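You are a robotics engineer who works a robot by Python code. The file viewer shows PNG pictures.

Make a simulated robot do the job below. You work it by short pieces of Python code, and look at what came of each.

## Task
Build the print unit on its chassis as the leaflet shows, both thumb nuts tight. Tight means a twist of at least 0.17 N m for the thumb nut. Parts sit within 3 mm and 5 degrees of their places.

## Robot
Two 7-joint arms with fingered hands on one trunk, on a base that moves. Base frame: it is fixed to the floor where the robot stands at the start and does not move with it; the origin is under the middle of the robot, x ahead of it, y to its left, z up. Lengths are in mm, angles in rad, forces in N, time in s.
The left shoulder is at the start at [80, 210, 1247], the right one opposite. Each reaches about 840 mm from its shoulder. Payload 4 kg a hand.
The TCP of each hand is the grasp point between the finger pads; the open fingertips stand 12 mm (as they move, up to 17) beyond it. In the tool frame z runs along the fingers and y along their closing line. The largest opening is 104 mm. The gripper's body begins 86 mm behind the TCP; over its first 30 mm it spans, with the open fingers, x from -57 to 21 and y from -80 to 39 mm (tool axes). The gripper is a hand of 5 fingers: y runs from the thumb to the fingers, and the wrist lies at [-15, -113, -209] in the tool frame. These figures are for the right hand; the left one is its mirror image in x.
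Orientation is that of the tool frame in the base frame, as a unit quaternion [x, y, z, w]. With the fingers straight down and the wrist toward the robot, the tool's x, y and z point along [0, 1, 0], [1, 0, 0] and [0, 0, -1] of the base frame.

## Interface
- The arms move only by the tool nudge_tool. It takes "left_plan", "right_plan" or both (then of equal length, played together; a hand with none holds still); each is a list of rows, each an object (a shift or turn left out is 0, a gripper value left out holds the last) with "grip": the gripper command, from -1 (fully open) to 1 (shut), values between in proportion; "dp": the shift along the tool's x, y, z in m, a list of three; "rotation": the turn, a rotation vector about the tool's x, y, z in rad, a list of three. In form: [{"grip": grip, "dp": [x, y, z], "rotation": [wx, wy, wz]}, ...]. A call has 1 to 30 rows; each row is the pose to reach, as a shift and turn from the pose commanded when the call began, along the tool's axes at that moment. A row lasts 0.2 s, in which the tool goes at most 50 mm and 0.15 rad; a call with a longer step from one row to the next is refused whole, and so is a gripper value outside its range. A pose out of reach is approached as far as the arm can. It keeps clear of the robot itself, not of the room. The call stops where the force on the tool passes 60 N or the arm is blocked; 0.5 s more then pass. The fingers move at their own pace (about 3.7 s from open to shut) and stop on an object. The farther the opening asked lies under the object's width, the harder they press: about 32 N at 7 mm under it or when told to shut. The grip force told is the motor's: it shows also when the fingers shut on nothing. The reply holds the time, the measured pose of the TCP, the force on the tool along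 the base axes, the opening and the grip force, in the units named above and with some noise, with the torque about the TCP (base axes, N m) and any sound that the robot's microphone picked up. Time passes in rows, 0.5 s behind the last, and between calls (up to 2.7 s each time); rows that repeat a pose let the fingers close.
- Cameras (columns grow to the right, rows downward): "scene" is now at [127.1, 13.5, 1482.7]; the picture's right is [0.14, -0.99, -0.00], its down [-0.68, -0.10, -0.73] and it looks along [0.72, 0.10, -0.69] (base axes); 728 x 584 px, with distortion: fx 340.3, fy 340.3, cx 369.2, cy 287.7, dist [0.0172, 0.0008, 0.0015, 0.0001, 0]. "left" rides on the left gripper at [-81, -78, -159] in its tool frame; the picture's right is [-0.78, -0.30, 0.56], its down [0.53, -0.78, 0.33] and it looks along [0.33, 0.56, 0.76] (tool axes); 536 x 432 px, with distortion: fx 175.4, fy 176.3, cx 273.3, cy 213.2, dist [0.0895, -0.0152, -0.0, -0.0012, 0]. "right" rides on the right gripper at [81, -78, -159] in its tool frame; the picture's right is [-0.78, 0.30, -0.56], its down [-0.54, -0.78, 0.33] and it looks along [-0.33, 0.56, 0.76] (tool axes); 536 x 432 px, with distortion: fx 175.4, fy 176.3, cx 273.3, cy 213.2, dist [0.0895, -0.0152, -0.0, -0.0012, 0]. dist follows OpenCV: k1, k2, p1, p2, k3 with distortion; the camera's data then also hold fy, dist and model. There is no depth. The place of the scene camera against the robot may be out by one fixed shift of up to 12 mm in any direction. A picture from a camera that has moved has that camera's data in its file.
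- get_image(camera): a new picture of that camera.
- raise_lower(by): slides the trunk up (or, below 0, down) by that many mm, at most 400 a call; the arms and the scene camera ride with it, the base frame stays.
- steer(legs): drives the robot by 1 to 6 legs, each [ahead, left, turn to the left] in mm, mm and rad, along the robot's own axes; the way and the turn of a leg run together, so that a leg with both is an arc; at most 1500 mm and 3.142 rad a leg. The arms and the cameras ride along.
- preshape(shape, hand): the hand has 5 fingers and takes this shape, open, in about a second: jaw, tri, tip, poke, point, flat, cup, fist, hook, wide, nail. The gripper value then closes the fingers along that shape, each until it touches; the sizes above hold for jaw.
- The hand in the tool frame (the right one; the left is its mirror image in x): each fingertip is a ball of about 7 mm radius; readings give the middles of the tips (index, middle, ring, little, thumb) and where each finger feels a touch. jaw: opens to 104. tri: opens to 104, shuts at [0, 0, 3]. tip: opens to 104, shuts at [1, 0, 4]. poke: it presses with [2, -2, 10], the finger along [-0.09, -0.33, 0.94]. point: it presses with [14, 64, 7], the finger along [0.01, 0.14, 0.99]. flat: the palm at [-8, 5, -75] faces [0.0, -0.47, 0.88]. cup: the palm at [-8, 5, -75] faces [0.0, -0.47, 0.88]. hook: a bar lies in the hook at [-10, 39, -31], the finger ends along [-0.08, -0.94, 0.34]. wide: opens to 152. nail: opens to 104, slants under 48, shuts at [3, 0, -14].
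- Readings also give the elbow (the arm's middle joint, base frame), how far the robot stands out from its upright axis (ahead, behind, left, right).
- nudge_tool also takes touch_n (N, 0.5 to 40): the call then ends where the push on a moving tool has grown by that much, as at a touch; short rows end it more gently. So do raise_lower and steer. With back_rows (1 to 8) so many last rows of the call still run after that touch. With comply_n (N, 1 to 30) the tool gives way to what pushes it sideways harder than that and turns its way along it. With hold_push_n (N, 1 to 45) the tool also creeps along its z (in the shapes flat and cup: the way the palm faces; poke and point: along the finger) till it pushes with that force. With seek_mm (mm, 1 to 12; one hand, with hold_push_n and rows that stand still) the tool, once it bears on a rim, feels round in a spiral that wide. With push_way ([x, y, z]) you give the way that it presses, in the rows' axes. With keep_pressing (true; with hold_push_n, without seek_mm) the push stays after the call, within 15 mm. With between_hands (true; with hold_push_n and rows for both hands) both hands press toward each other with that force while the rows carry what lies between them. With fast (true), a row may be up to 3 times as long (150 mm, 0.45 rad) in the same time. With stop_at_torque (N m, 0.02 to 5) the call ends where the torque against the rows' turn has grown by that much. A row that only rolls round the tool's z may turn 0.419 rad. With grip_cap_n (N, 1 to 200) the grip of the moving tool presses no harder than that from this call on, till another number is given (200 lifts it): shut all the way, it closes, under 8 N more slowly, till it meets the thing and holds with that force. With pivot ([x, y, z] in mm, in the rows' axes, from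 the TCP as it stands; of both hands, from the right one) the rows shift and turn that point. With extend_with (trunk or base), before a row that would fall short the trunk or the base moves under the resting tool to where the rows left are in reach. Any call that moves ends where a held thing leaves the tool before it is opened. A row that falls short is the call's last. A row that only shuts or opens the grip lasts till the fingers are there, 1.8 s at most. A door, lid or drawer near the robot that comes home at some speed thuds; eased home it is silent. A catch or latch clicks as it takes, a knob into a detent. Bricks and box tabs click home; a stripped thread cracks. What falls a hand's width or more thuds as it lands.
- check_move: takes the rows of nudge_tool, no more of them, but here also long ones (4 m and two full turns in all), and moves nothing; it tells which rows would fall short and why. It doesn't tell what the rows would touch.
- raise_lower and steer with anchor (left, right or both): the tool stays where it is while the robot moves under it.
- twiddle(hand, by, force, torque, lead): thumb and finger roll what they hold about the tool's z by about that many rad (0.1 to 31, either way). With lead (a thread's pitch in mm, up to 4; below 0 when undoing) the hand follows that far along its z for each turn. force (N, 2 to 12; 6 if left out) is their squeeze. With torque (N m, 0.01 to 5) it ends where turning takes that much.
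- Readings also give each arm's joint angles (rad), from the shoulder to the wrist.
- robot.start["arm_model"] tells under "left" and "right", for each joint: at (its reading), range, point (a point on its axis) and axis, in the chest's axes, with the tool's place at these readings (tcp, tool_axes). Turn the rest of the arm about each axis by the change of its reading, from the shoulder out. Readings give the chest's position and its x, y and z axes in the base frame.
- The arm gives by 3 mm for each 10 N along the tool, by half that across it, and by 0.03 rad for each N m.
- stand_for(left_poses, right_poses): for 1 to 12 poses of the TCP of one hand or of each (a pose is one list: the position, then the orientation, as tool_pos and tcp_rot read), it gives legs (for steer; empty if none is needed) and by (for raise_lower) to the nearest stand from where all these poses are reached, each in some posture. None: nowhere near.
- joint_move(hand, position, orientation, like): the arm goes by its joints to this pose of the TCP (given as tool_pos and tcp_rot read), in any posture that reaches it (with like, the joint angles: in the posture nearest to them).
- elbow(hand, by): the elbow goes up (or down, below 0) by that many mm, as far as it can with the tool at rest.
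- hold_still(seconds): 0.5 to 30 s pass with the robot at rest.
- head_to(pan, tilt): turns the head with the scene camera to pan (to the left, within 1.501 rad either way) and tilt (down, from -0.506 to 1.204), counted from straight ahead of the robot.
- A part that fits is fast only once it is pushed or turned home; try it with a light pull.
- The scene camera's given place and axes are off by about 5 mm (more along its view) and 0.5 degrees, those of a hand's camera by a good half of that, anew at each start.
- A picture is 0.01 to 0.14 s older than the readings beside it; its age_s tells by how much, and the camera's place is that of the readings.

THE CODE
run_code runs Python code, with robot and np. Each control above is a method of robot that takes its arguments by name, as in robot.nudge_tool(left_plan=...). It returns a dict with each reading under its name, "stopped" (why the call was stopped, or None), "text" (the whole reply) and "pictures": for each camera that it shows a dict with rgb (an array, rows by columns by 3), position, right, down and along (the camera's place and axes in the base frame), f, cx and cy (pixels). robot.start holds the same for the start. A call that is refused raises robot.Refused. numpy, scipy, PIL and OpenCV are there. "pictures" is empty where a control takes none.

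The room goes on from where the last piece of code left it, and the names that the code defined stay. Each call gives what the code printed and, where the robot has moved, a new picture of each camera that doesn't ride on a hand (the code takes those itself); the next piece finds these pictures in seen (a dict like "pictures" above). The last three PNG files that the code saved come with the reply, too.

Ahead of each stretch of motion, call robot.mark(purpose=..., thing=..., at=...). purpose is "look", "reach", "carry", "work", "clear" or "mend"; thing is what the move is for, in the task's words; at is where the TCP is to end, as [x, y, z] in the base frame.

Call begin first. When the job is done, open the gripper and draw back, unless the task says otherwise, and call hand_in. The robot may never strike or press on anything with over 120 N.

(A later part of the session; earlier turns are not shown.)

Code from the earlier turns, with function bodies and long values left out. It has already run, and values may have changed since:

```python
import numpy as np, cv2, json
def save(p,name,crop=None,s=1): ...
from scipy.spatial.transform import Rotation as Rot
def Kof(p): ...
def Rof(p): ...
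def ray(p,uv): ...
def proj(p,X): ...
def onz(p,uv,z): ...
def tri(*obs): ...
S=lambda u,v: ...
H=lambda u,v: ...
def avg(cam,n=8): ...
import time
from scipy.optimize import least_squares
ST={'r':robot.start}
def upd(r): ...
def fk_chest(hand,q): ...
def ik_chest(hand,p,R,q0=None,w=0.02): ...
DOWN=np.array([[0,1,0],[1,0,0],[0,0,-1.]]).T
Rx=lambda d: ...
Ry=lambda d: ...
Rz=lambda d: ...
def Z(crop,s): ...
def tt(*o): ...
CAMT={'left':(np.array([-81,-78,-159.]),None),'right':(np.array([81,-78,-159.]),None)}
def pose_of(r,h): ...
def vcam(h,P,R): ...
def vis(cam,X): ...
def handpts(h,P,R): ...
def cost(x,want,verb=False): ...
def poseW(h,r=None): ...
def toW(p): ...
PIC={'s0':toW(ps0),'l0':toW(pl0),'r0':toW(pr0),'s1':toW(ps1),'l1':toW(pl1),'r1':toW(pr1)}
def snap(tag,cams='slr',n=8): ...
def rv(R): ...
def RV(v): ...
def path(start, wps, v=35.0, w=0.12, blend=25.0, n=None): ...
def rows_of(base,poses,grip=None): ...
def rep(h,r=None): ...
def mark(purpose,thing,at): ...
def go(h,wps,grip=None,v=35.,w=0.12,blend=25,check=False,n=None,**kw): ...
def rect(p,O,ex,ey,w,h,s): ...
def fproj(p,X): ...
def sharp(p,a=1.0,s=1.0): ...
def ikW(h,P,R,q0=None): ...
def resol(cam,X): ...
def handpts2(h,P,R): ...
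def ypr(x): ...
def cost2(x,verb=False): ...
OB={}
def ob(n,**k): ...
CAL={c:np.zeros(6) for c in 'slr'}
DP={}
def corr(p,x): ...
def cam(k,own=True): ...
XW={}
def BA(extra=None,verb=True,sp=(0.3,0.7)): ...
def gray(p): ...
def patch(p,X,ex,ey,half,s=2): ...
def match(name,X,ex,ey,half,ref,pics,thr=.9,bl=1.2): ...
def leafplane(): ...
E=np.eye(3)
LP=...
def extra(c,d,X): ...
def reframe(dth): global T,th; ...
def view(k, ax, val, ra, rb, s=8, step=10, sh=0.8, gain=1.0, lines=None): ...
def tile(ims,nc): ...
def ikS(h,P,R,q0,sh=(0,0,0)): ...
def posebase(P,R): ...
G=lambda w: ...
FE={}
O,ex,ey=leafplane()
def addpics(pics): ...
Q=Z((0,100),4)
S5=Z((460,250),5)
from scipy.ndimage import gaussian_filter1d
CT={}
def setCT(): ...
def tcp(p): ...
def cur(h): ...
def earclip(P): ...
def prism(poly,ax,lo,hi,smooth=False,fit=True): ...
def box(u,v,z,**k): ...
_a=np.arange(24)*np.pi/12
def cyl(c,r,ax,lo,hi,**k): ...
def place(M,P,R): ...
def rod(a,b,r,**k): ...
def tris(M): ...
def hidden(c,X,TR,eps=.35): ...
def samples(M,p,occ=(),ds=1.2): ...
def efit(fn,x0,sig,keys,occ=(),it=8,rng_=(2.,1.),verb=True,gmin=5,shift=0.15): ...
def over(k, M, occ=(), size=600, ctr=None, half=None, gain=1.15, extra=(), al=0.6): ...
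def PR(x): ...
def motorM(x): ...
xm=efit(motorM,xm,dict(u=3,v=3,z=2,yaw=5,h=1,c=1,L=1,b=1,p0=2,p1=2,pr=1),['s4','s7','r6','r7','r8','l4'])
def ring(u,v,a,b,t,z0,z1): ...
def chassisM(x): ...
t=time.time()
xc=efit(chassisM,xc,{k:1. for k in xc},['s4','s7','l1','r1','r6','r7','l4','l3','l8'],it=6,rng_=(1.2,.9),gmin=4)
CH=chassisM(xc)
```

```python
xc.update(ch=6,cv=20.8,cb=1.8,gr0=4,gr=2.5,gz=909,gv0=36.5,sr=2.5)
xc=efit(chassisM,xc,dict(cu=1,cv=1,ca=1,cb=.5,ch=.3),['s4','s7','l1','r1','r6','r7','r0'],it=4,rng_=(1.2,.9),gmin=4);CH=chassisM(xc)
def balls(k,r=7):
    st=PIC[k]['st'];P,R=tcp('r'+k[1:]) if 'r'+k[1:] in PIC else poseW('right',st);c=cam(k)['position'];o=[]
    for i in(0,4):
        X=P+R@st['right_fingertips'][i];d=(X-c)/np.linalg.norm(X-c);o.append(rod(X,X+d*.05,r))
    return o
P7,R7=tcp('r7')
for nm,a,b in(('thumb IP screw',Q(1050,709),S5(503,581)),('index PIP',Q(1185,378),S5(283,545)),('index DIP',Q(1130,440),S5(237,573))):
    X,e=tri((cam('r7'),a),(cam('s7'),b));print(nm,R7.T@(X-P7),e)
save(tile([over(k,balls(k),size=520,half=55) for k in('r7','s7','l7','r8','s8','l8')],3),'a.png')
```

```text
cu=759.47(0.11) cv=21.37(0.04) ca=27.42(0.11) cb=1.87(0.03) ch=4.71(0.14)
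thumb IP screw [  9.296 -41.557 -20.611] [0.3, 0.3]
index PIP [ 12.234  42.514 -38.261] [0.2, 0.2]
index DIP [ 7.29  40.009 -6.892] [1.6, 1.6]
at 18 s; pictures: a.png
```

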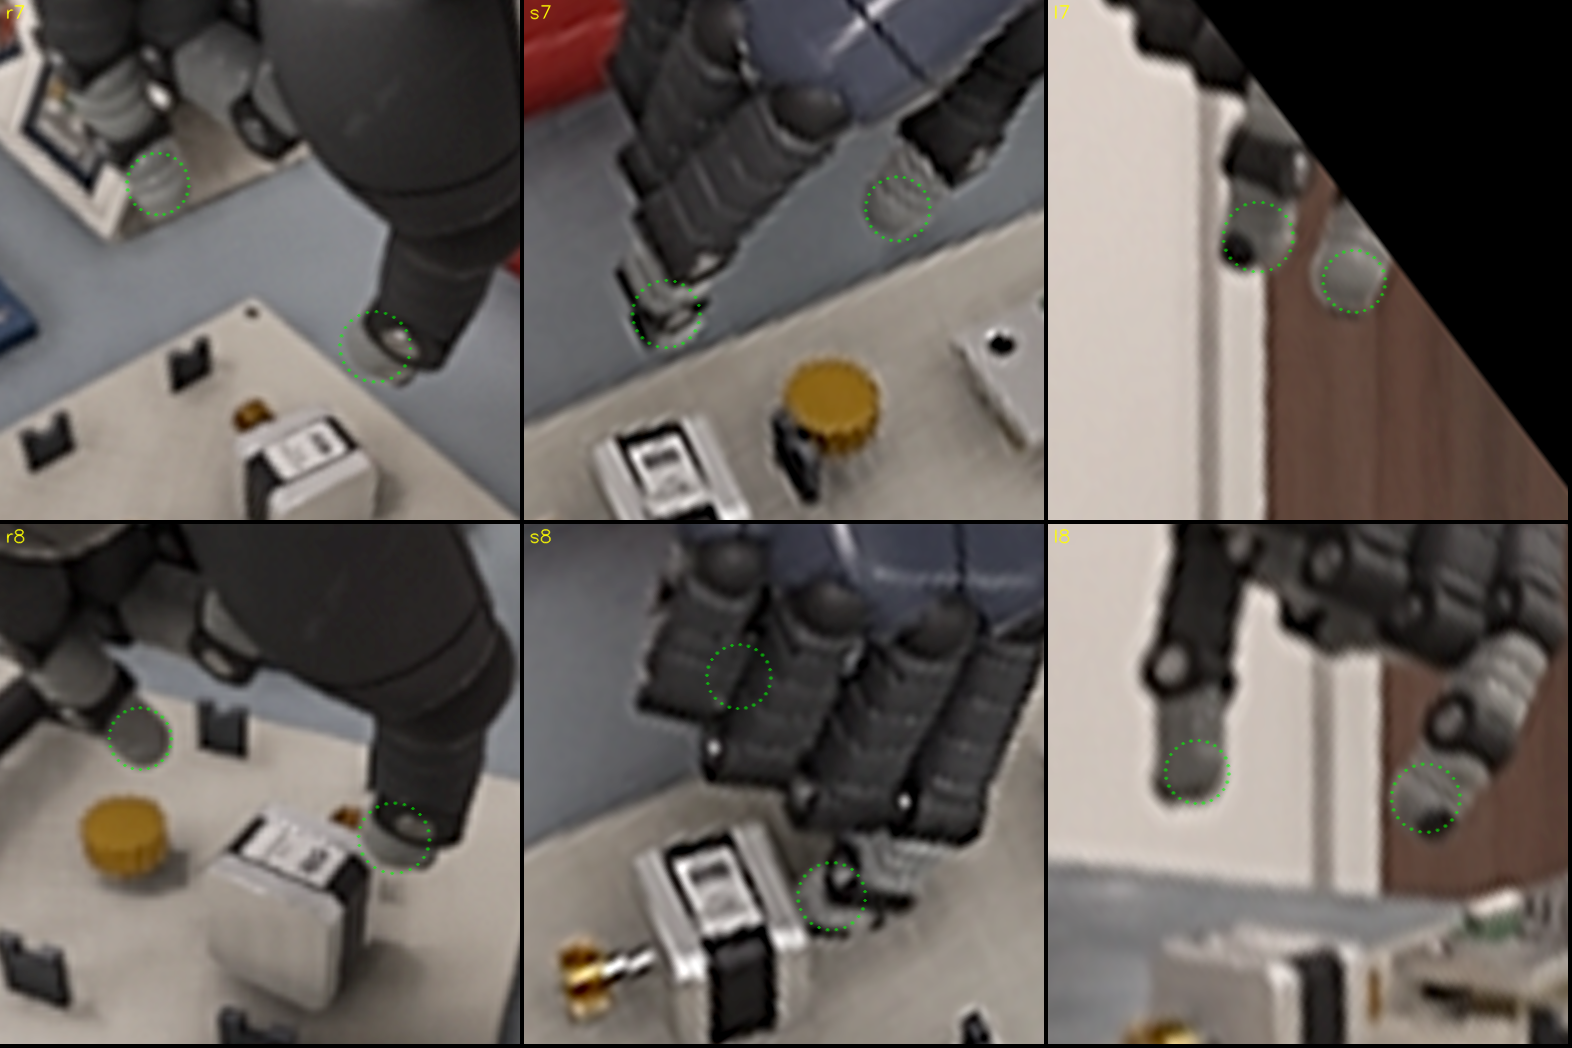

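```python
def grip(h,w,n=1,**kw):
    r=upd(robot.nudge_tool(**{h+'_plan':[{'grip':G(w)}]*n},**kw));rep(h);print('   tips',r[h+'_fingertips'][0],r[h+'_fingertips'][4]);return r
def err(h,tg):
    P,R=cur(h);print('   at',P.round(2),'err',(P-tg[0]).round(2),np.degrees(rv(R@tg[1].T)).round(2))
Pm,Rm=PR(xm);Rg=Rm@Rx(-25)@DOWN;Pg=Pm+Rm@[0,8,9.3]-Rg@[0,-.3,3.3]
wps=[(Pg-Rg[:,2]*22,Rg),(Pg,Rg)]
b=cur('right');tx=robot.check_move(right_plan=rows_of(b,path(b,wps,12,.06,6)))['text'];print(tx)
if tx.startswith('every'):
    mark('reach','motor',Pg)
    go('right',wps,v=12,w=.06,blend=6);err('right',(Pg,Rg));snap('9','lr',6)
    save(tile([over(k,motorM(xm),extra=balls(k),size=520,half=45) for k in('r9','l9')],3),'a.png')
```

```text
every row is in reach
right fingertips at the last pose, as now bent (base frame): [[828.0, 102.0, 895.0], [865.0, 95.0, 945.0], [866.0, 106.0, 959.0], [866.0, 113.0, 970.0], [890.0, 112.0, 896.0]]
right t 20.0 P [ 852.1 -152.4  899. ] rv [ -2.7 -36.7 168.2] F [ 0.   0.8 -0.1] M [-0.    0.02 -0.02] w 45.8 gf 0.1 stop: None
   | right joints allow a turn about the tool's z of: [5.585, 0.0]
   at [ 851.69 -153.18  898.43] err [-0.37 -0.29  0.27] [-0.41 -0.04  0.07]
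at 20 s; pictures: scene, a.png
```

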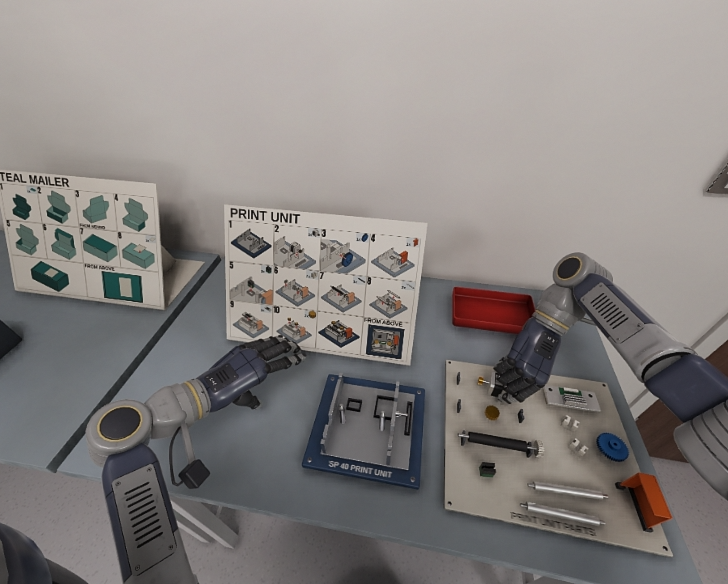

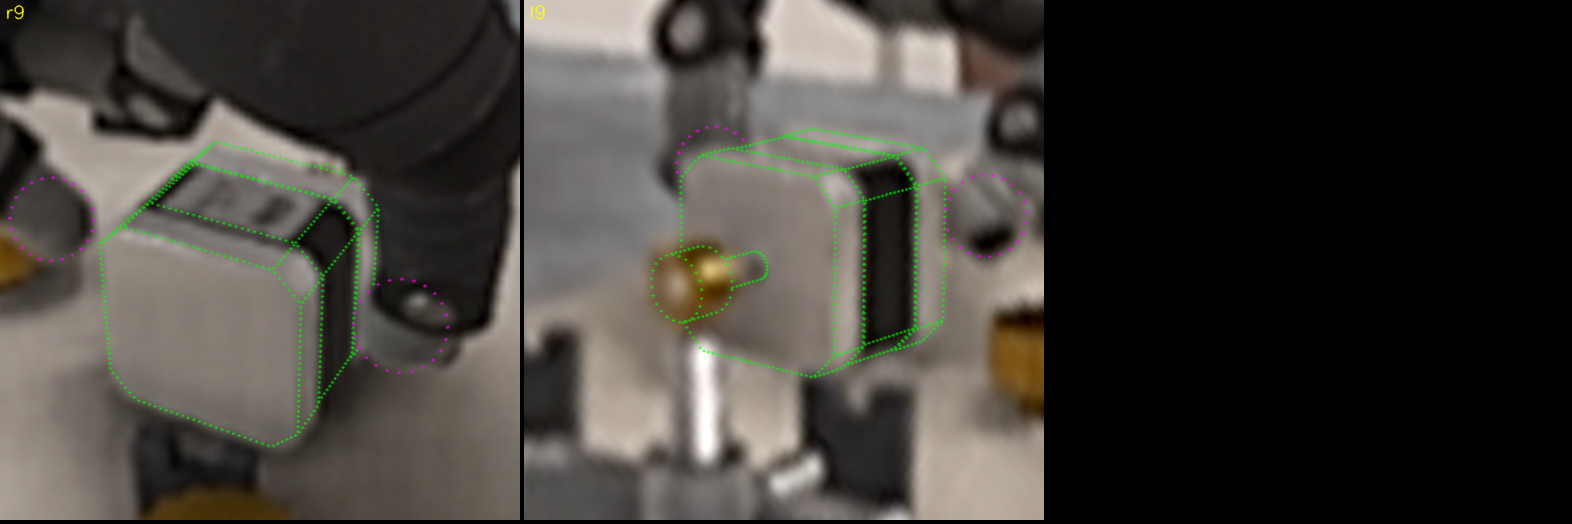

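```python
grip('right',26,2,grip_cap_n=25);snap('10','slr',6)
def fingers(k):
    # rough occluders
    st=PIC[k]['st'];P,R=tcp('r'+k[1:]) if 'r'+k[1:] in PIC else poseW('right',st);i=np.array(st['right_fingertips'][0]);t=np.array(st['right_fingertips'][4])
    ip=np.array([0,t[1]*.62-22,t[2]-23]);dip=np.array([i[0]+1,i[1]*.78+15,i[2]-15]);pip=np.array([3,i[1]*.3+33,-38])
    M=[rod(t+[0,1,5],ip,8.5),rod(ip+[0,0,6],[0,-40,-60],11),rod([0,-40,-55],[0,-30,-110],19),rod(i+[0,-2,4],dip,8),rod(dip,pip,9.5),box((-55,0),(-12,45),(-100,-30))]
    return place(M,P,R)
x2=efit(motorM,dict(xm,rx=0,ry=0),dict(u=2,v=2,z=1,yaw=3,rx=2,ry=2),['r10','l10'],occ=fingers)
save(tile([over(k,motorM(x2),occ=fingers,extra=balls(k),size=520,half=45) for k in('r10','l10','s10')],3),'a.png')
```

```text
right t 21.5 P [ 852.1 -152.5  899.1] rv [ -2.7 -36.7 168.2] F [-0.8  0.2 -0.5] M [ 0.02 -0.01  0.01] w 27.5 gf 10.4 stop: None
   | left_mean force: [-0.04, 0.14, 0.0]
   | right_mean force: [-0.08, -0.08, -0.07]
   | right_touch: [[0.0, 16.8, 4.4], -, -, -, [0.4, -18.6, 2.5]]
   | right joints allow a turn about the tool's z of: [5.585, 0.0]
   tips [0.1, 20.8, 4.6] [0.2, -23.2, 2.7]
u=854.01(0.22) v=-144.30(0.38) z=886.16(0.24) yaw=169.96(0.41) rx=-0.32(0.40) ry=-1.36(0.43)
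at 22 s; pictures: scene, a.png
```

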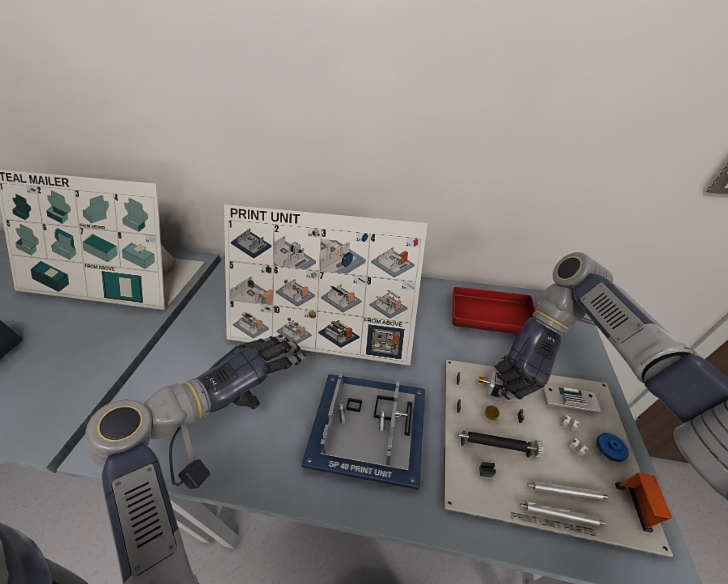

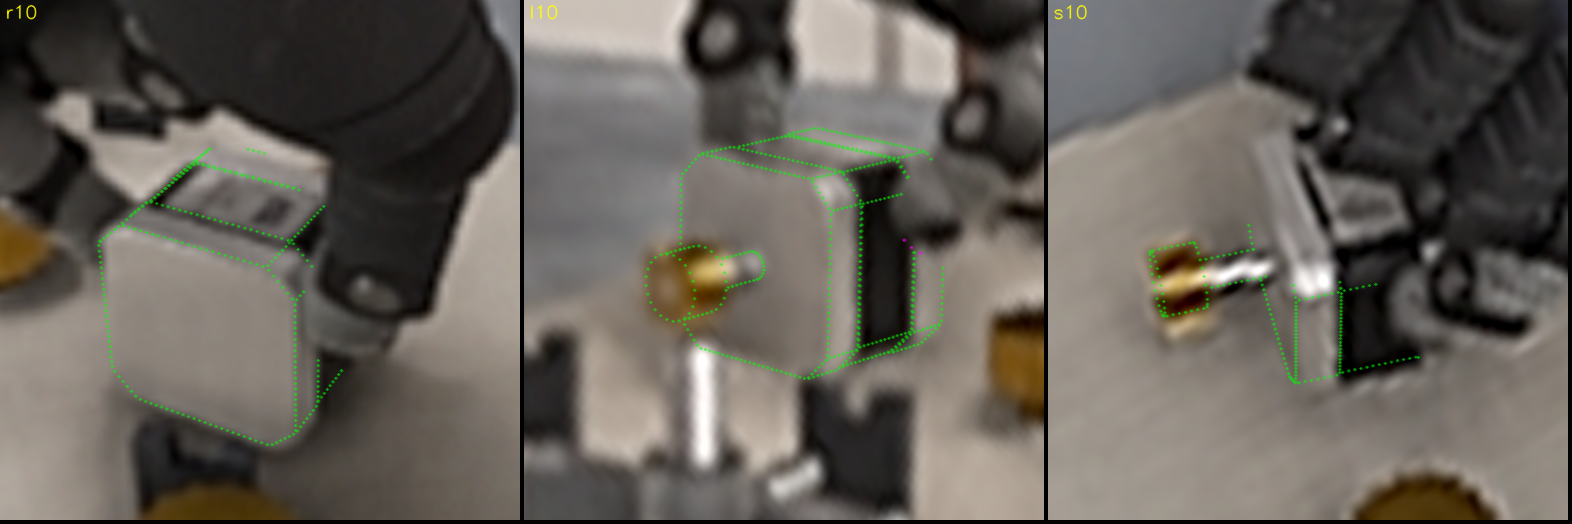

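```python
grip('right',0,1,grip_cap_n=22)
mark('carry','motor',[772,76,906])
P,R=cur('right');go('right',[(P+[0,0,45],R)],v=15);snap('11','slr',6)
x2=efit(motorM,dict(x2,z=x2['z']+45),dict(u=2,v=2,z=2,yaw=3,rx=4,ry=3),['r11','l11','s11'],occ=fingers)
print(ST['r']['right_fingertips'])
save(tile([over(k,motorM(x2),occ=fingers,size=520,half=45) for k in('r11','l11','s11')],3),'a.png')
```

```text
right t 22.2 P [ 852.1 -152.4  899.2] rv [ -2.9 -36.7 168.3] F [-0.4  0.7  0.2] M [-0.02 -0.03  0.  ] w 25.5 gf 21.5 stop: None
   | left_mean force: [0.08, -0.04, -0.05]
   | right_mean force: [-0.38, -0.43, 0.41]
   | right_touch: [[0.0, 17.4, 4.1], -, -, -, [-0.3, -17.5, 2.8]]
   | right joints allow a turn about the tool's z of: [5.585, 0.0]
   tips [0.1, 20.8, 4.6] [0.2, -23.2, 2.7]
right t 23.5 P [ 851.  -154.1  941. ] rv [ -2.9 -36.7 168.3] F [-0.2  0.6 -1.7] M [-0.04  0.02  0.01] w 25.8 gf 22.1 stop: None
   | right_touch: [[0.3, 16.7, 3.9], -, -, -, [0.0, -18.2, 3.0]]
   | right joints allow a turn about the tool's z of: [5.585, -0.175]
u=852.82(0.19) v=-144.73(0.28) z=928.10(0.21) yaw=169.43(0.37) rx=-1.66(0.41) ry=-1.60(0.51)
[[0.1, 20.8, 4.6], [-9.2, -2.5, -58.9], [-25.1, -5.1, -64.8], [-37.3, -4.9, -70.7], [0.2, -23.2, 2.7]]
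at 24 s; pictures: scene, a.png
```

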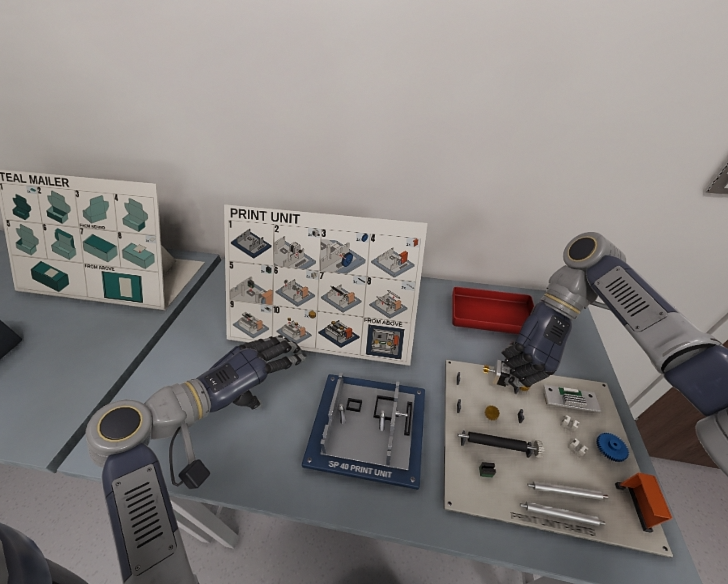

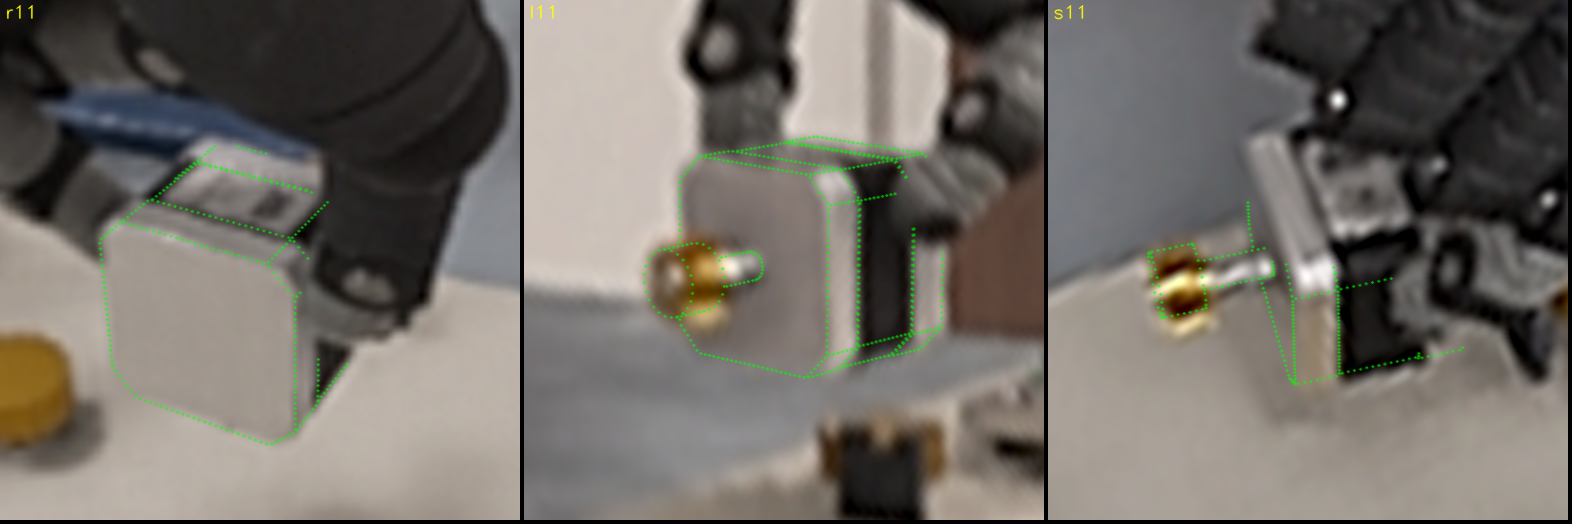

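```python
def inhand(x,k):
    P,R=tcp(k);Po,Ro=PR(x);return R.T@(Po-P),R.T@Ro
def tfor(ih,Po,Ro=np.eye(3)):
    R=Ro@ih[1].T;return np.array(Po,float)-R@ih[0],R
def xfrom(x,Po,Ro):
    z=Ro[:,2];ax=np.cross(E[2],z);t=ax/max(np.linalg.norm(ax),1e-9)*np.arccos(np.clip(z[2],-1,1));Y=RV(-t)@Ro
    return dict(x,u=Po[0],v=Po[1],z=Po[2],rx=np.degrees(t[0]),ry=np.degrees(t[1]),yaw=np.degrees(np.arctan2(Y[1,0],Y[0,0])))
def pred(x,ih,k=None):
    P,R=tcp(k) if k else cur('right');y=xfrom(x,P+R@ih[0],R@ih[1]);print('pred',' '.join('%s=%.2f'%(n,y[n]) for n in('u','v','z','yaw','rx','ry')));return y
def gochk(h,wps,**kw):
    b=cur(h);tx=robot.check_move(**{h+'_plan':rows_of(b,path(b,wps,kw.get('v',35),kw.get('w',.12),kw.get('blend',25),kw.get('n')))})['text']
    if not tx.startswith('every'): raise RuntimeError(tx)
    r=go(h,wps,**kw);err(h,wps[-1]);return r
def between(a,b,f,dz=0): return (a[0]*(1-f)+b[0]*f+[0,0,dz],RV(rv(b[1]@a[1].T)*f)@a[1])
ih=inhand(x2,'r11');tg=tfor(ih,[772,68.6,945]);c0=cur('right')
gochk('right',[between(c0,tg,.3,22),between(c0,tg,.8,22),tg],w=.135)
snap('12','slr',8);x3=pred(x2,ih,'r12')
P6=dict(u=2,v=2,z=2,yaw=3,rx=3,ry=3)
x3=efit(motorM,x3,P6,['r12','l12','s12'],occ=lambda k:fingers(k)+CH)
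save(tile([over(k,motorM(x3),occ=fingers,extra=CH,size=540,half=62,ctr=[765,68,920]) for k in('r12','l12','s12')],3),'a.png')
```

```text
right t 25.8 P [821.6 -57.3 971.8] rv [-18.3 -23.3 102.2] F [ 0.5 -0.6 -0.9] M [-0.01 -0.02  0.02] w 8.0 gf 0.1 stop: stopped in row 10 (right hand): the held thing left the tool; the commanded pose is now the measured one
   | right joints allow a turn about the tool's z of: [2.967, -2.967]
   | stopped in row 10 (right hand): the held thing left the tool; the commanded pose is now the measured one
   at [819.14 -57.63 972.21] err [  46.26 -136.11   13.66] [ -1.6    1.35 101.66]
pred u=829.24 v=-57.14 z=958.60 yaw=101.72 rx=-1.78 ry=-0.36
u=830.49(0.43) v=-55.99(0.43) z=956.20(0.37) yaw=98.21(1.42) rx=-0.45(1.68) ry=-0.81(1.16)
at 26 s; pictures: scene, a.png
```

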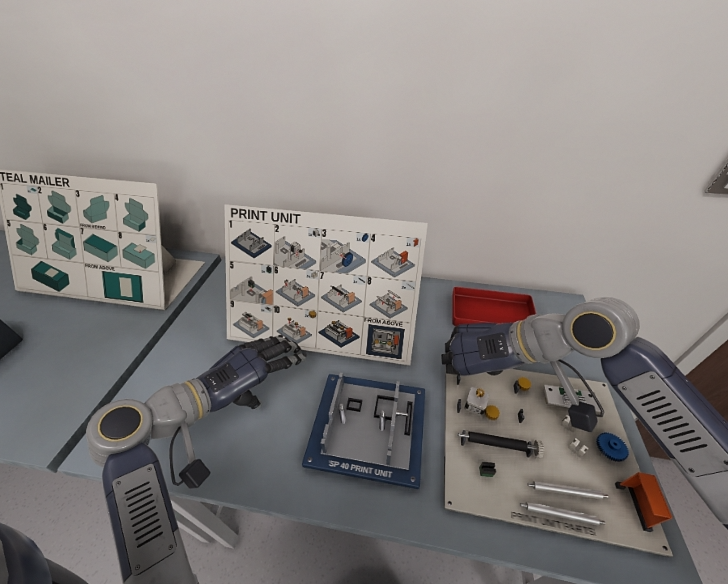

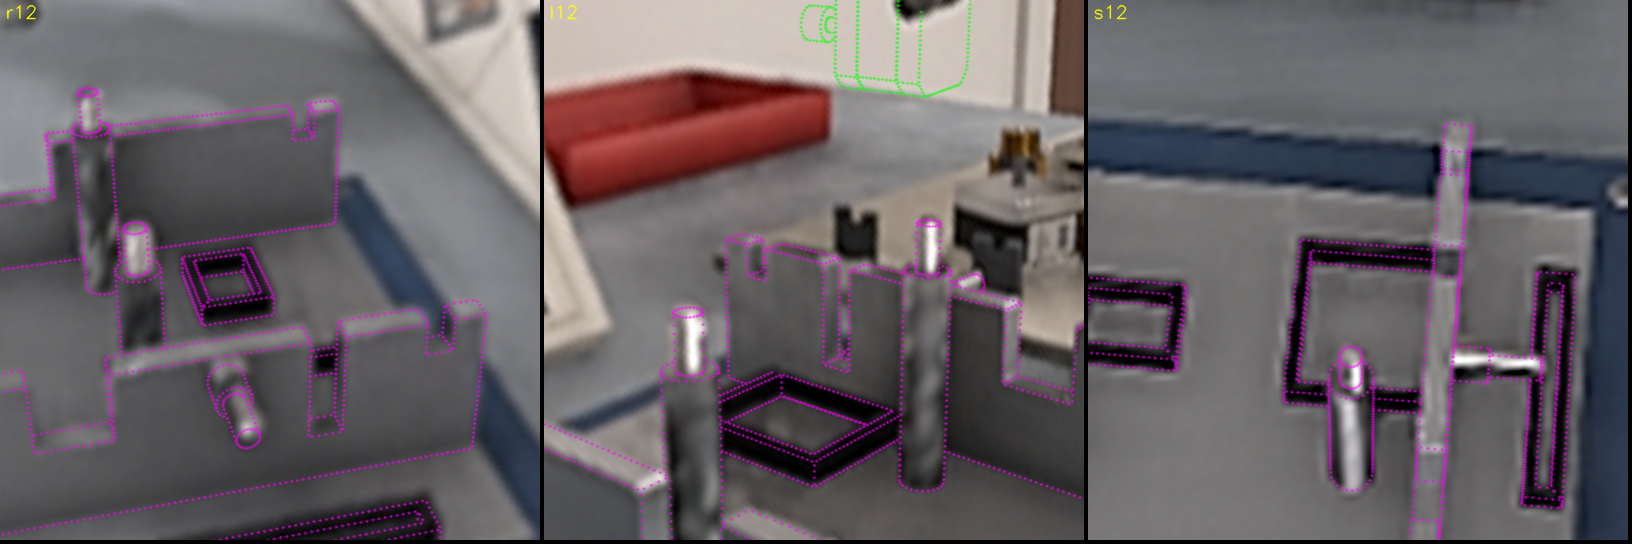

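```python
print(ST['r']['text'][-900:])
save(sharp(PIC['r12']),'a.png',(0,100,400,432),3)
save(tile([over(k,[],size=520,half=60,ctr=[820,-110,885]) for k in('r12','l12','s12')],3),'b.png')
```

```text
49.9]
right_tool_pos: [802.1, 187.0, 971.8]
right_tcp_rot: [-0.263, 0.939, 0.059, 0.215]
right_wrist_force: [0.6, -0.4, -0.9]
right_moment: [0.0, -0.02, 0.02]
right_width: 8.0
right_grip_force: 0.1
right_shape: tip
right_fingertips: [[1.3, 8.9, 3.3], [-7.9, -4.1, -50.2], [-24.3, -6.9, -58.2], [-35.7, -7.7, -64.4], [-0.1, -8.4, 1.7]]
right_joint angles: [0.831, 0.92, -1.258, 1.702, 1.365, -1.264, -1.299]
right_elbow: [644.0, -191.4, 1060.1]
right joints allow a turn about the tool's z of: [2.967, -2.967]
trunk travel left (down, up): [-622.0, 218.0]
robot x, y, heading: [311.6, 115.6, 0.315]
stands out: [517.0, 270.0, 426.0, 473.0]
chest position: [312.8, 117.6, 1246.8]
chest axes: [[0.9513, 0.3083, -0.0018], [-0.3083, 0.9513, 0.0], [0.0017, 0.0005, 1.0]]
head pan, tilt: [0.143, 0.756]
stopped in row 10 (right hand): the held thing left the tool; the commanded pose is now the measured one
at 26 s; pictures: a.png, b.png
```

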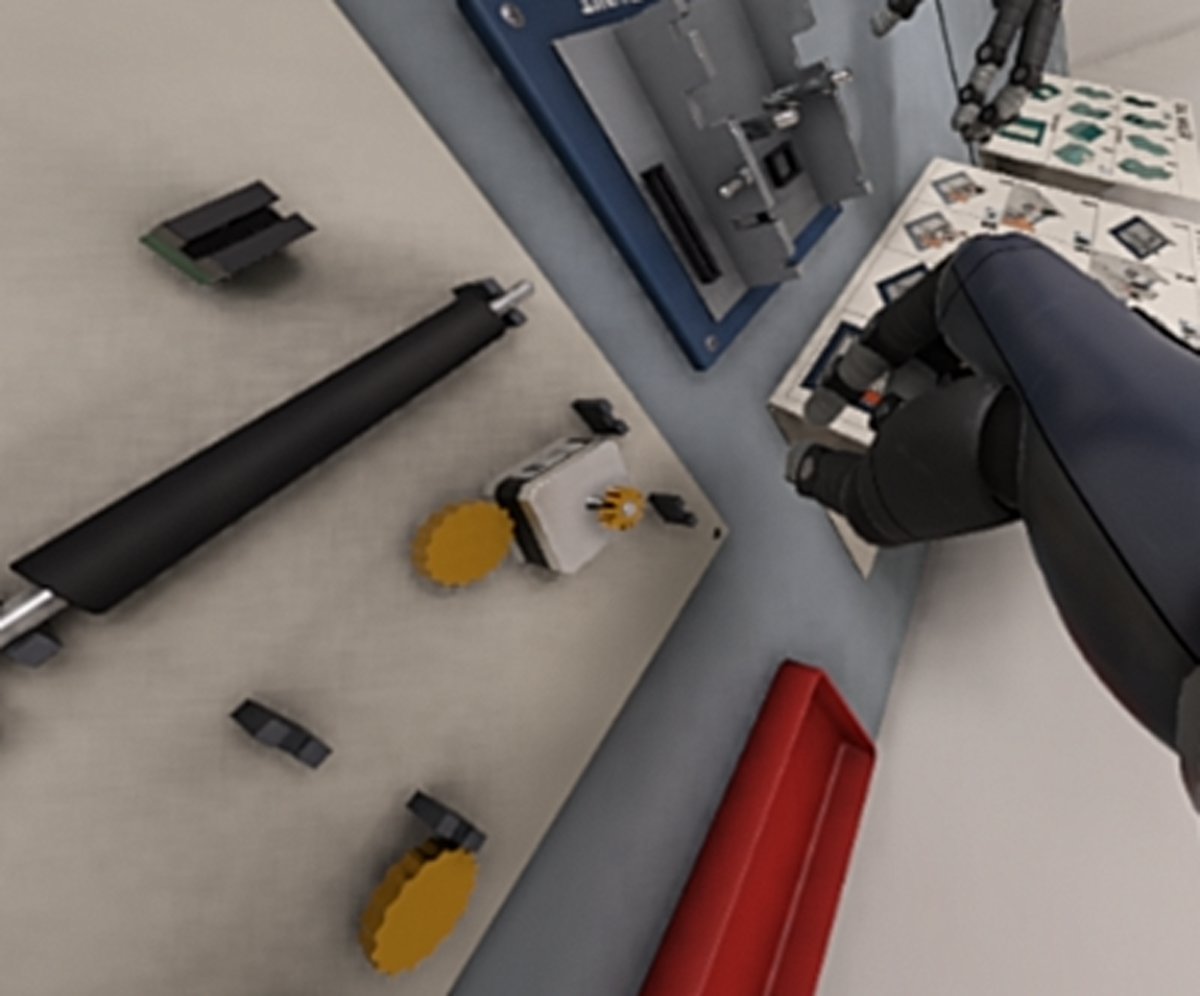

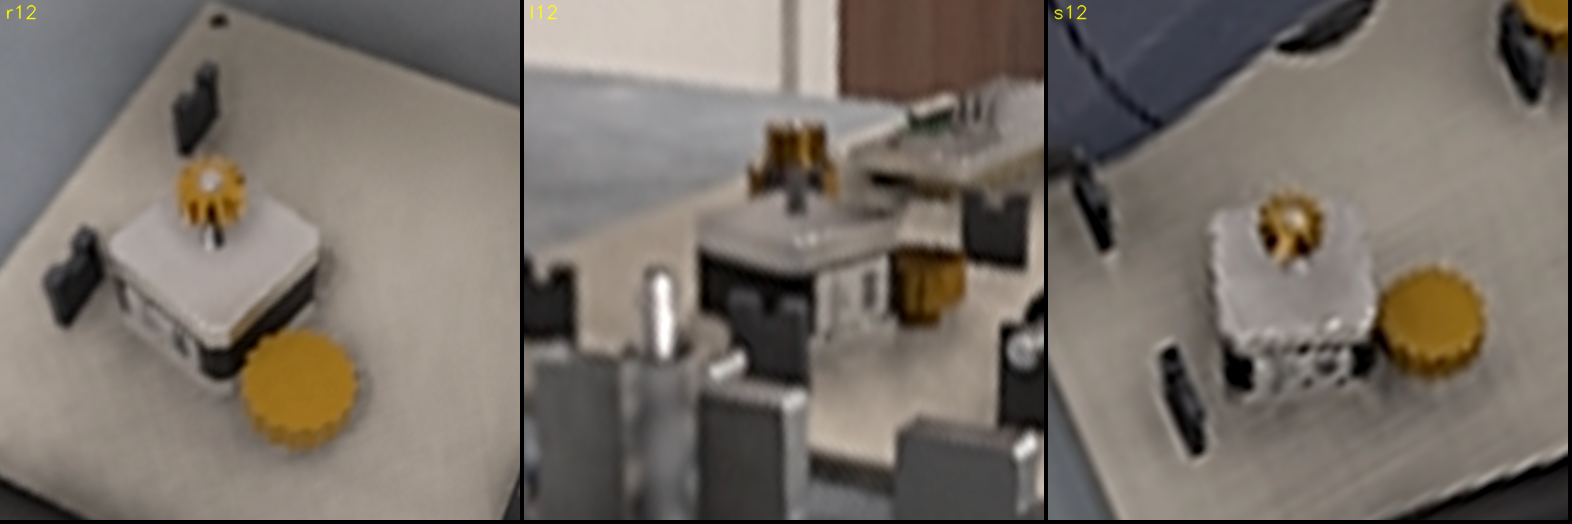

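```python
addpics(['r12','s12']);BA(extra,verb=False);print(CAL,DP['r12'],DP['s12'])
RST=np.array([[0,1,0],[0,0,-1],[-1,0,0.]]).T
def motorS(x):
    P,R=PR(x);return place(motorM(dict(x,u=0,v=0,z=0,yaw=0,rx=0,ry=0)),P,R@RST)
def from_over(k,px,size,half,ctr):
    p=cam(k);ctr=np.array(ctr,float);z=ctr-p['position'];z/=np.linalg.norm(z);x=np.cross(z,E[2]);x/=np.linalg.norm(x);y=np.cross(z,x);s=size/2/half
    return p,fproj(p,ctr+(px[0]%(size+4)-size/2)/s*x+(px[1]%(size+4)-size/2)/s*y)[0]
def tro(size,half,ctr,**o):
    X,e=tri(*[from_over(k,v,size,half,ctr) for k,v in o.items()]);print(X,e);return X
X=tro(520,60,[820,-110,885],r12=(210,181),l12=(797,122),s12=(1294,217))
def nutM(x): return place([cyl((0,0),x['r'],2,-x['t'],0),cyl((0,0),x['r2'],2,-x['H'],-x['t'],fit=False)],*PR(x))
xn1=efit(nutM,dict(u=795.5,v=-126,z=887,r=12.5,t=9,r2=5,H=18),dict(u=2,v=2,z=3,r=1,t=2),['s4','s7','r6','r7','r8','l4'],rng_=(3,1))
xn2=efit(nutM,dict(xn1,u=865,v=-194),dict(u=2,v=2,z=3,r=1,t=2),['s4','s7','r6','r7','r8','r12'],rng_=(3,1))
xs=efit(motorS,dict(xm,u=X[0],v=X[1],z=883.4,yaw=-22),dict(u=2,v=2,z=.3,yaw=8),['r12','l12','s12'],occ=nutM(xn1),rng_=(3,1))
xn1b=efit(nutM,xn1,dict(u=2,v=2,z=.3),['r12','s12'],rng_=(3,1))
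save(tile([over(k,motorS(xs),extra=nutM(xn1b),size=520,half=45,ctr=[812,-108,888]) for k in('r12','l12','s12')]+[over(k,nutM(x),size=520,half=25) for k,x in(('l4',xn1),('r7',xn1),('r8',xn2))],3),'b.png')
```

```text
{'s': array([-4.953, -4.735,  0.704, -0.902, -9.76 , -7.098]), 'l': array([-0.573,  2.08 ,  0.698, -1.367,  0.172, -4.865]), 'r': array([-1.603,  0.52 ,  1.001, -6.016, -0.723,  2.642])} [-0.017 -0.066 -0.05   0.097 -0.185  0.173] [-0.013 -0.013 -0.064 -0.015  0.002 -0.062]
[ 811.7 -102.8  919.2] [0.1, 0.7, 0.6]
u=796.76(0.16) v=-130.80(0.17) z=883.34(0.24) r=12.09(0.09) t=9.03(0.34)
u=868.74(0.17) v=-197.77(0.10) z=883.61(0.24) r=12.08(0.07) t=8.92(0.32)
u=812.33(0.17) v=-102.81(0.13) z=883.35(0.19) yaw=-15.45(0.34)
u=796.72(0.23) v=-130.66(0.16) z=883.43(0.28)
at 26 s; pictures: b.png
```

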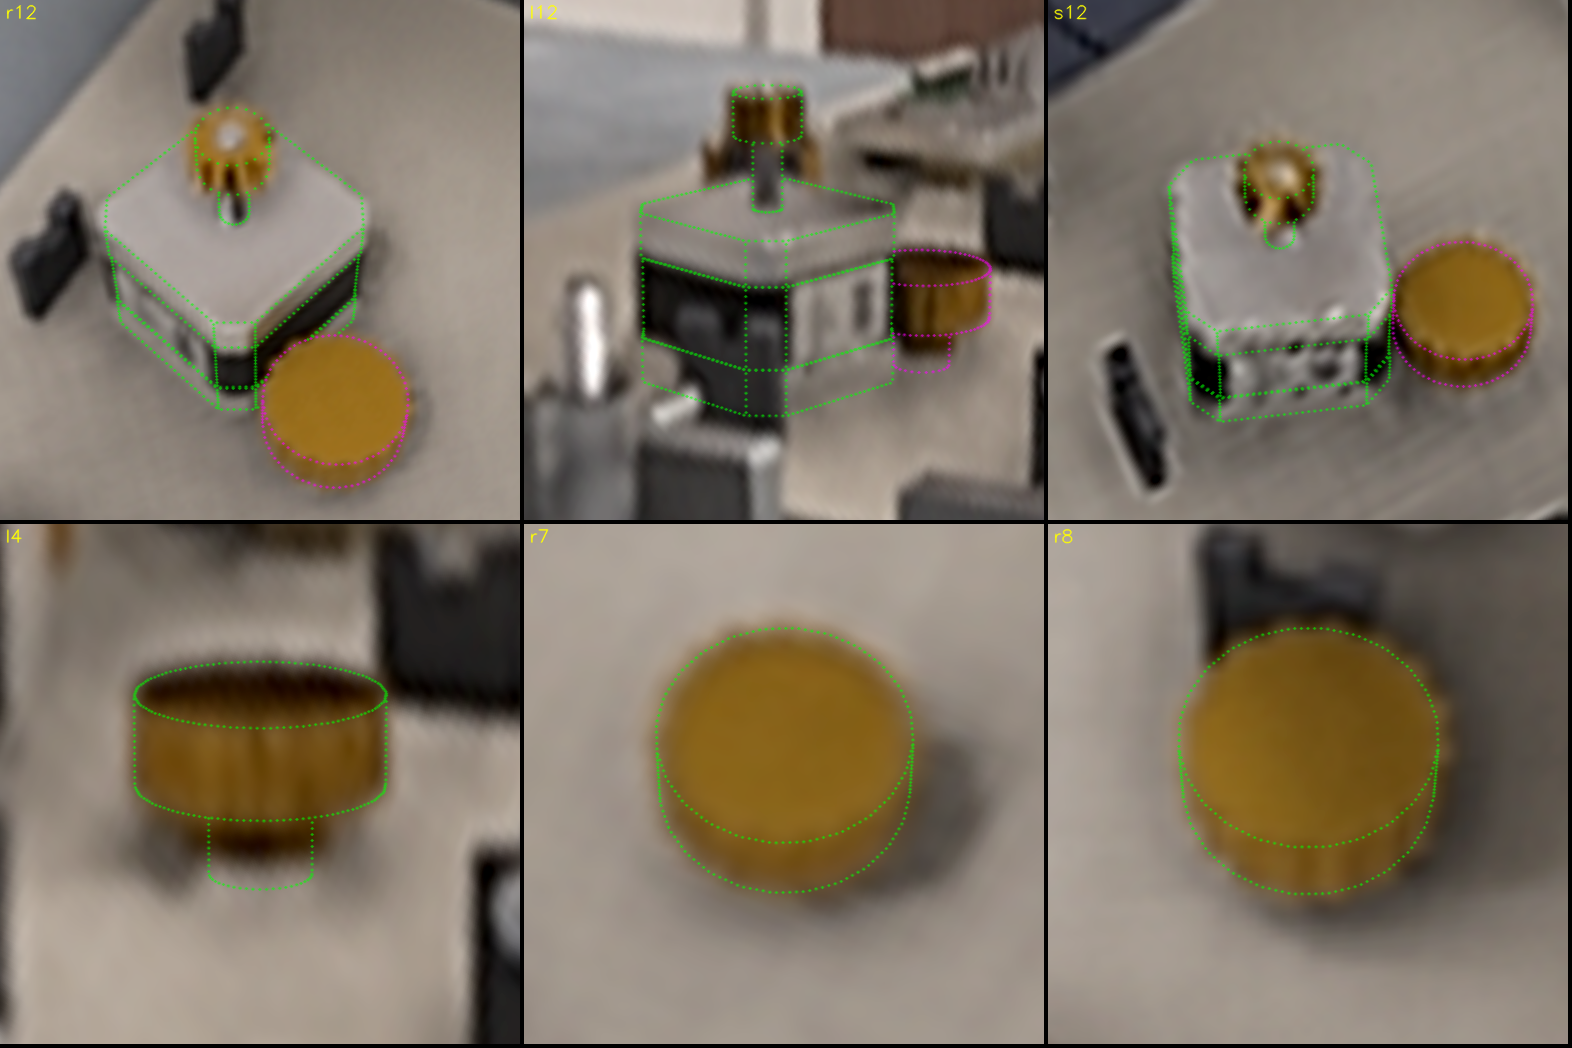

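```python
Ps,Rs=PR(xs);Rs=Rs@RST
Rg=Rs@Rx(40)@DOWN;Cg=Ps+Rs@[0,-8.8,-1.0];Pg=Cg-Rg@[0,-.6,3.4];print(Cg,-Rg[:,2])
mark('mend','motor',Pg)
gochk('right',[(Pg+[-3,3,40],Rg),(Pg+[0,0,22],Rg)],grip=G(42),v=15,w=.1,blend=12)
gochk('right',[(Pg,Rg)],v=8,touch_n=4);snap('13','slr',6)
save(tile([over(k,motorS(xs),extra=balls(k),size=520,half=45,ctr=[812,-108,892]) for k in('r13','l13','s13')],3),'b.png')
```

```text
[ 813.296 -103.081  892.147] [-0.738  0.204  0.643]
right t 28.4 P [ 810.9 -101.7  916.8] rv [-42.5 -32.2  69.5] F [ 0.1 -0.3 -0.3] M [ 0.02 -0.02 -0.01] w 41.3 gf 0.1 stop: None
   | right joints allow a turn about the tool's z of: [0.349, -4.014]
   at [ 809.3  -101.42  916.63] err [-1.65  0.38  0.3 ] [0.04 0.18 0.06]
right t 30.0 P [ 813.8 -101.   894.1] rv [-42.7 -32.6  69.3] F [ 0.6 -0.2 -0.6] M [-0.01 -0.02 -0.03] w 41.3 gf 0.1 stop: None
   | right joints allow a turn about the tool's z of: [0.349, -4.014]
   at [ 813.24 -100.86  892.57] err [ 2.29  0.95 -1.76] [-0.03 -0.2   0.12]
at 30 s; pictures: scene, b.png
```

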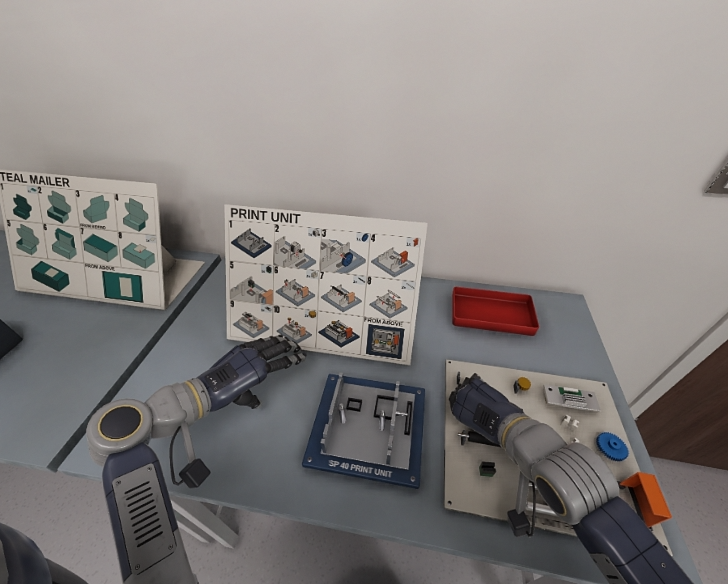

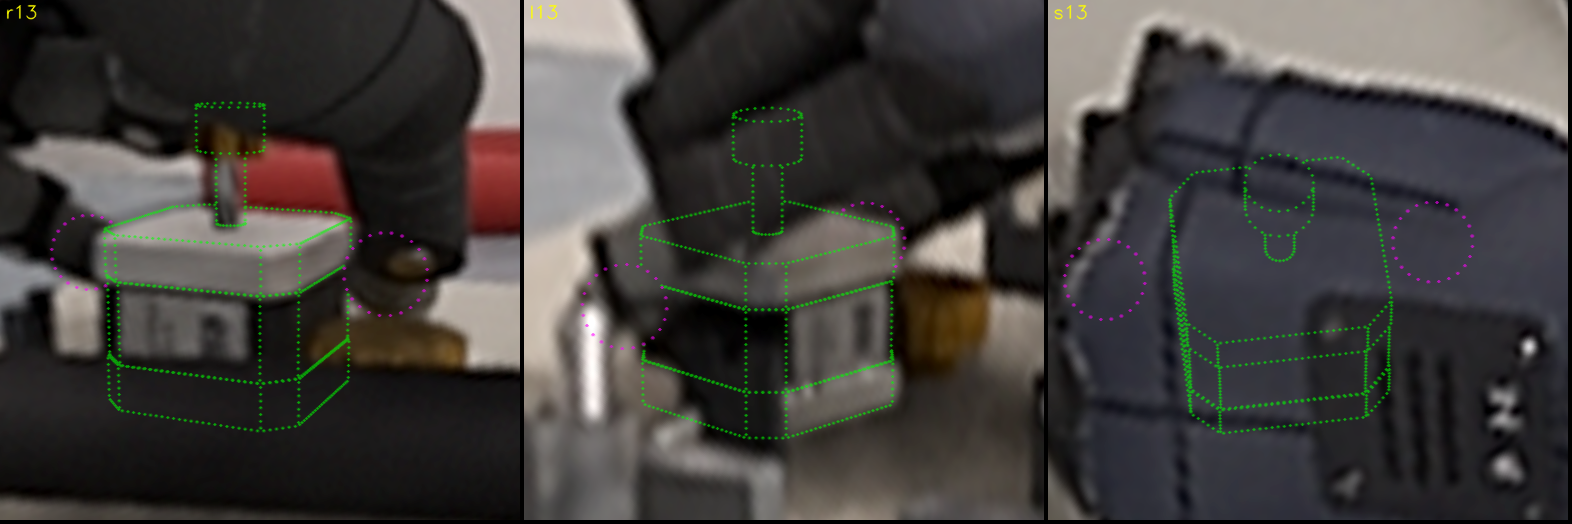

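```python
print([l for l in ST['r']['text'].split('\n') if l.startswith('right')])
snap('14','lr',8);print(tcp('r14')[0],tcp('r13')[0])
PL=[cyl((738,886),9,1,-180,-80)]
x4=efit(motorS,dict(xs,rx=0,ry=0),P6,['r14','l14'],occ=lambda k:fingers(k)[:5]+CH+PL+nutM(xn1),rng_=(3,1))
save(tile([over(k,motorS(x4),extra=balls(k),size=700,half=45,ctr=[812,-108,897],gain=1.8,al=.4) for k in('r14','l14')],2),'b.png')
```

```text
['right_tool_pos: [807.5, 143.0, 894.1]', 'right_tcp_rot: [-0.012, 0.905, 0.007, 0.424]', 'right_wrist_force: [0.6, 0.0, -0.6]', 'right_moment: [0.0, -0.02, -0.03]', 'right_width: 41.3', 'right_grip_force: 0.1', 'right_shape: tip', 'right_fingertips: [[0.1, 28.1, 3.3], [-8.2, -3.0, -46.1], [-25.2, -7.3, -54.6], [-37.0, -9.1, -62.0], [-0.3, -29.2, 2.6]]', 'right_joint angles: [1.583, 0.522, -2.059, 1.946, 0.321, -0.641, -0.946]', 'right_elbow: [481.5, -213.6, 990.1]', "right joints allow a turn about the tool's z of: [0.349, -4.014]"]
[ 813.236 -100.861  892.569] [ 813.236 -100.861  892.569]
u=812.11(0.25) v=-101.80(0.21) z=883.23(0.17) yaw=-17.59(0.57) rx=0.54(0.36) ry=1.20(0.31)
at 30 s; pictures: b.png
```

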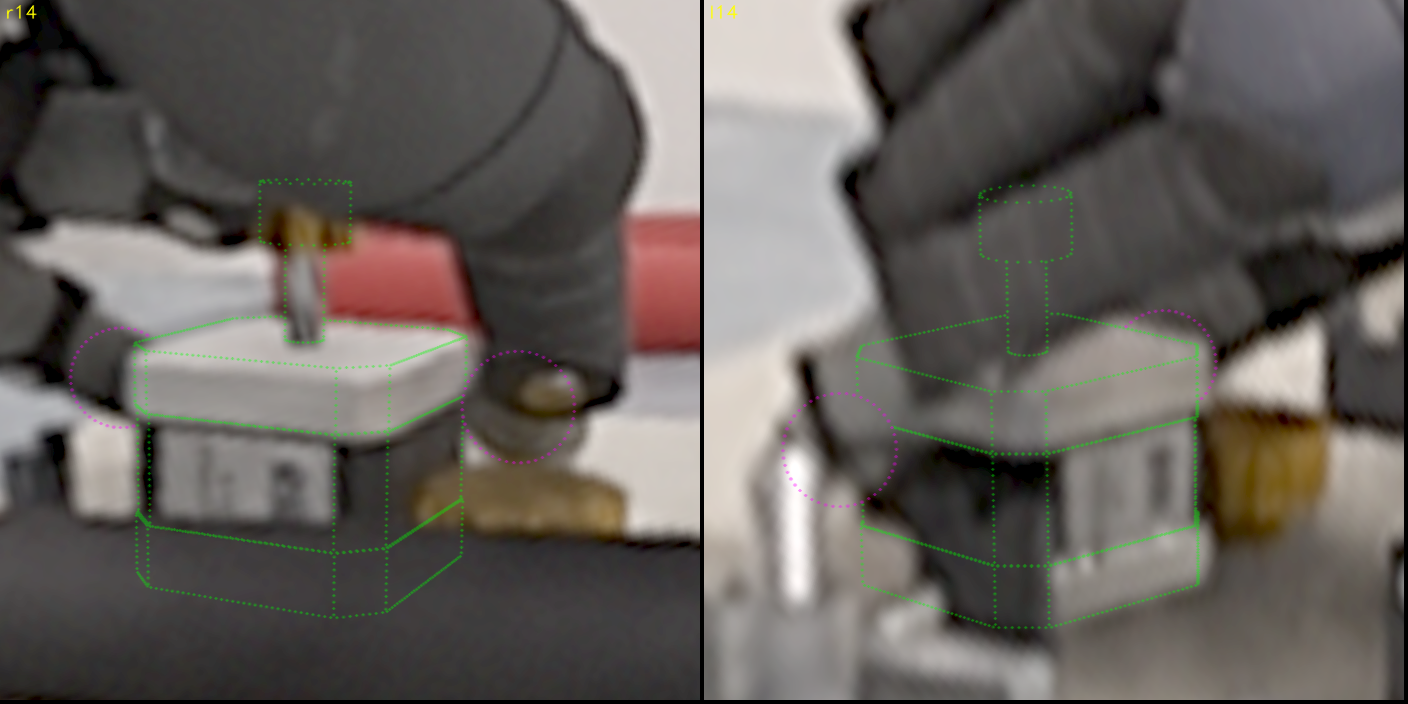

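```python
grip('right',0,2,grip_cap_n=15);snap('15','lr',6)
occ1=lambda k:fingers(k)[:5]+CH+PL+nutM(xn1)
x4=efit(motorS,x4,P6,['r15'],occ=occ1);ih=inhand(x4,'r15')
P,R=cur('right');gochk('right',[(P+[2,0,5],R),(P+[32,-10,6],R)],v=6,blend=3);snap('16','lr',6)
x5=efit(motorS,pred(x4,ih,'r16'),P6,['r16'],occ=occ1)
def handview(ks,s=6,c=(225,205,325,325),gain=1.5):
    return tile([cv2.resize((255*(sharp(PIC[k])['rgb'][c[1]:c[3],c[0]:c[2]]/255.)**(1/gain)).astype(np.uint8),None,fx=s,fy=s,interpolation=cv2.INTER_CUBIC) for k in ks],len(ks))
save(handview(['r14','r15','r16'],5),'a.png')
```

```text
right t 31.5 P [ 813.9 -101.1  893.8] rv [-42.5 -32.5  69.2] F [ 0.6  0.3 -0.6] M [-0.01  0.    0.03] w 30.8 gf 14.8 stop: None
   | left_mean force: [-0.11, 0.13, 0.02]
   | right_mean force: [0.26, -0.18, -0.26]
   | right_touch: [[-0.4, 17.0, 3.3], -, -, -, [0.6, -17.5, 2.8]]
   | right joints allow a turn about the tool's z of: [0.349, -4.014]
   tips [-1.1, 20.6, 3.6] [-0.1, -23.1, 3.2]
u=811.92(1.48) v=-101.22(0.48) z=882.88(0.34) yaw=-16.64(0.99) rx=0.93(0.48) ry=1.04(0.44)
right t 33.8 P [ 846.  -111.   899.5] rv [-42.5 -32.5  69.2] F [-0.3  0.1 -2.4] M [-0.   -0.01 -0.02] w 30.6 gf 15.2 stop: None
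   | right_touch: [[-0.4, 17.4, 3.5], -, -, -, [-1.4, -17.5, 3.2]]
   | right joints allow a turn about the tool's z of: [0.349, -4.014]
   at [ 844.87 -112.08  899.71] err [-0.42 -1.08  1.42] [ 0.09 -0.11 -0.19]
pred u=843.51 v=-112.27 z=890.30 yaw=-16.83 rx=1.03 ry=0.93
u=841.69(0.58) v=-112.88(0.21) z=890.44(0.23) yaw=-16.48(0.50) rx=-1.94(0.33) ry=-2.95(0.29)
at 34 s; pictures: scene, a.png
```

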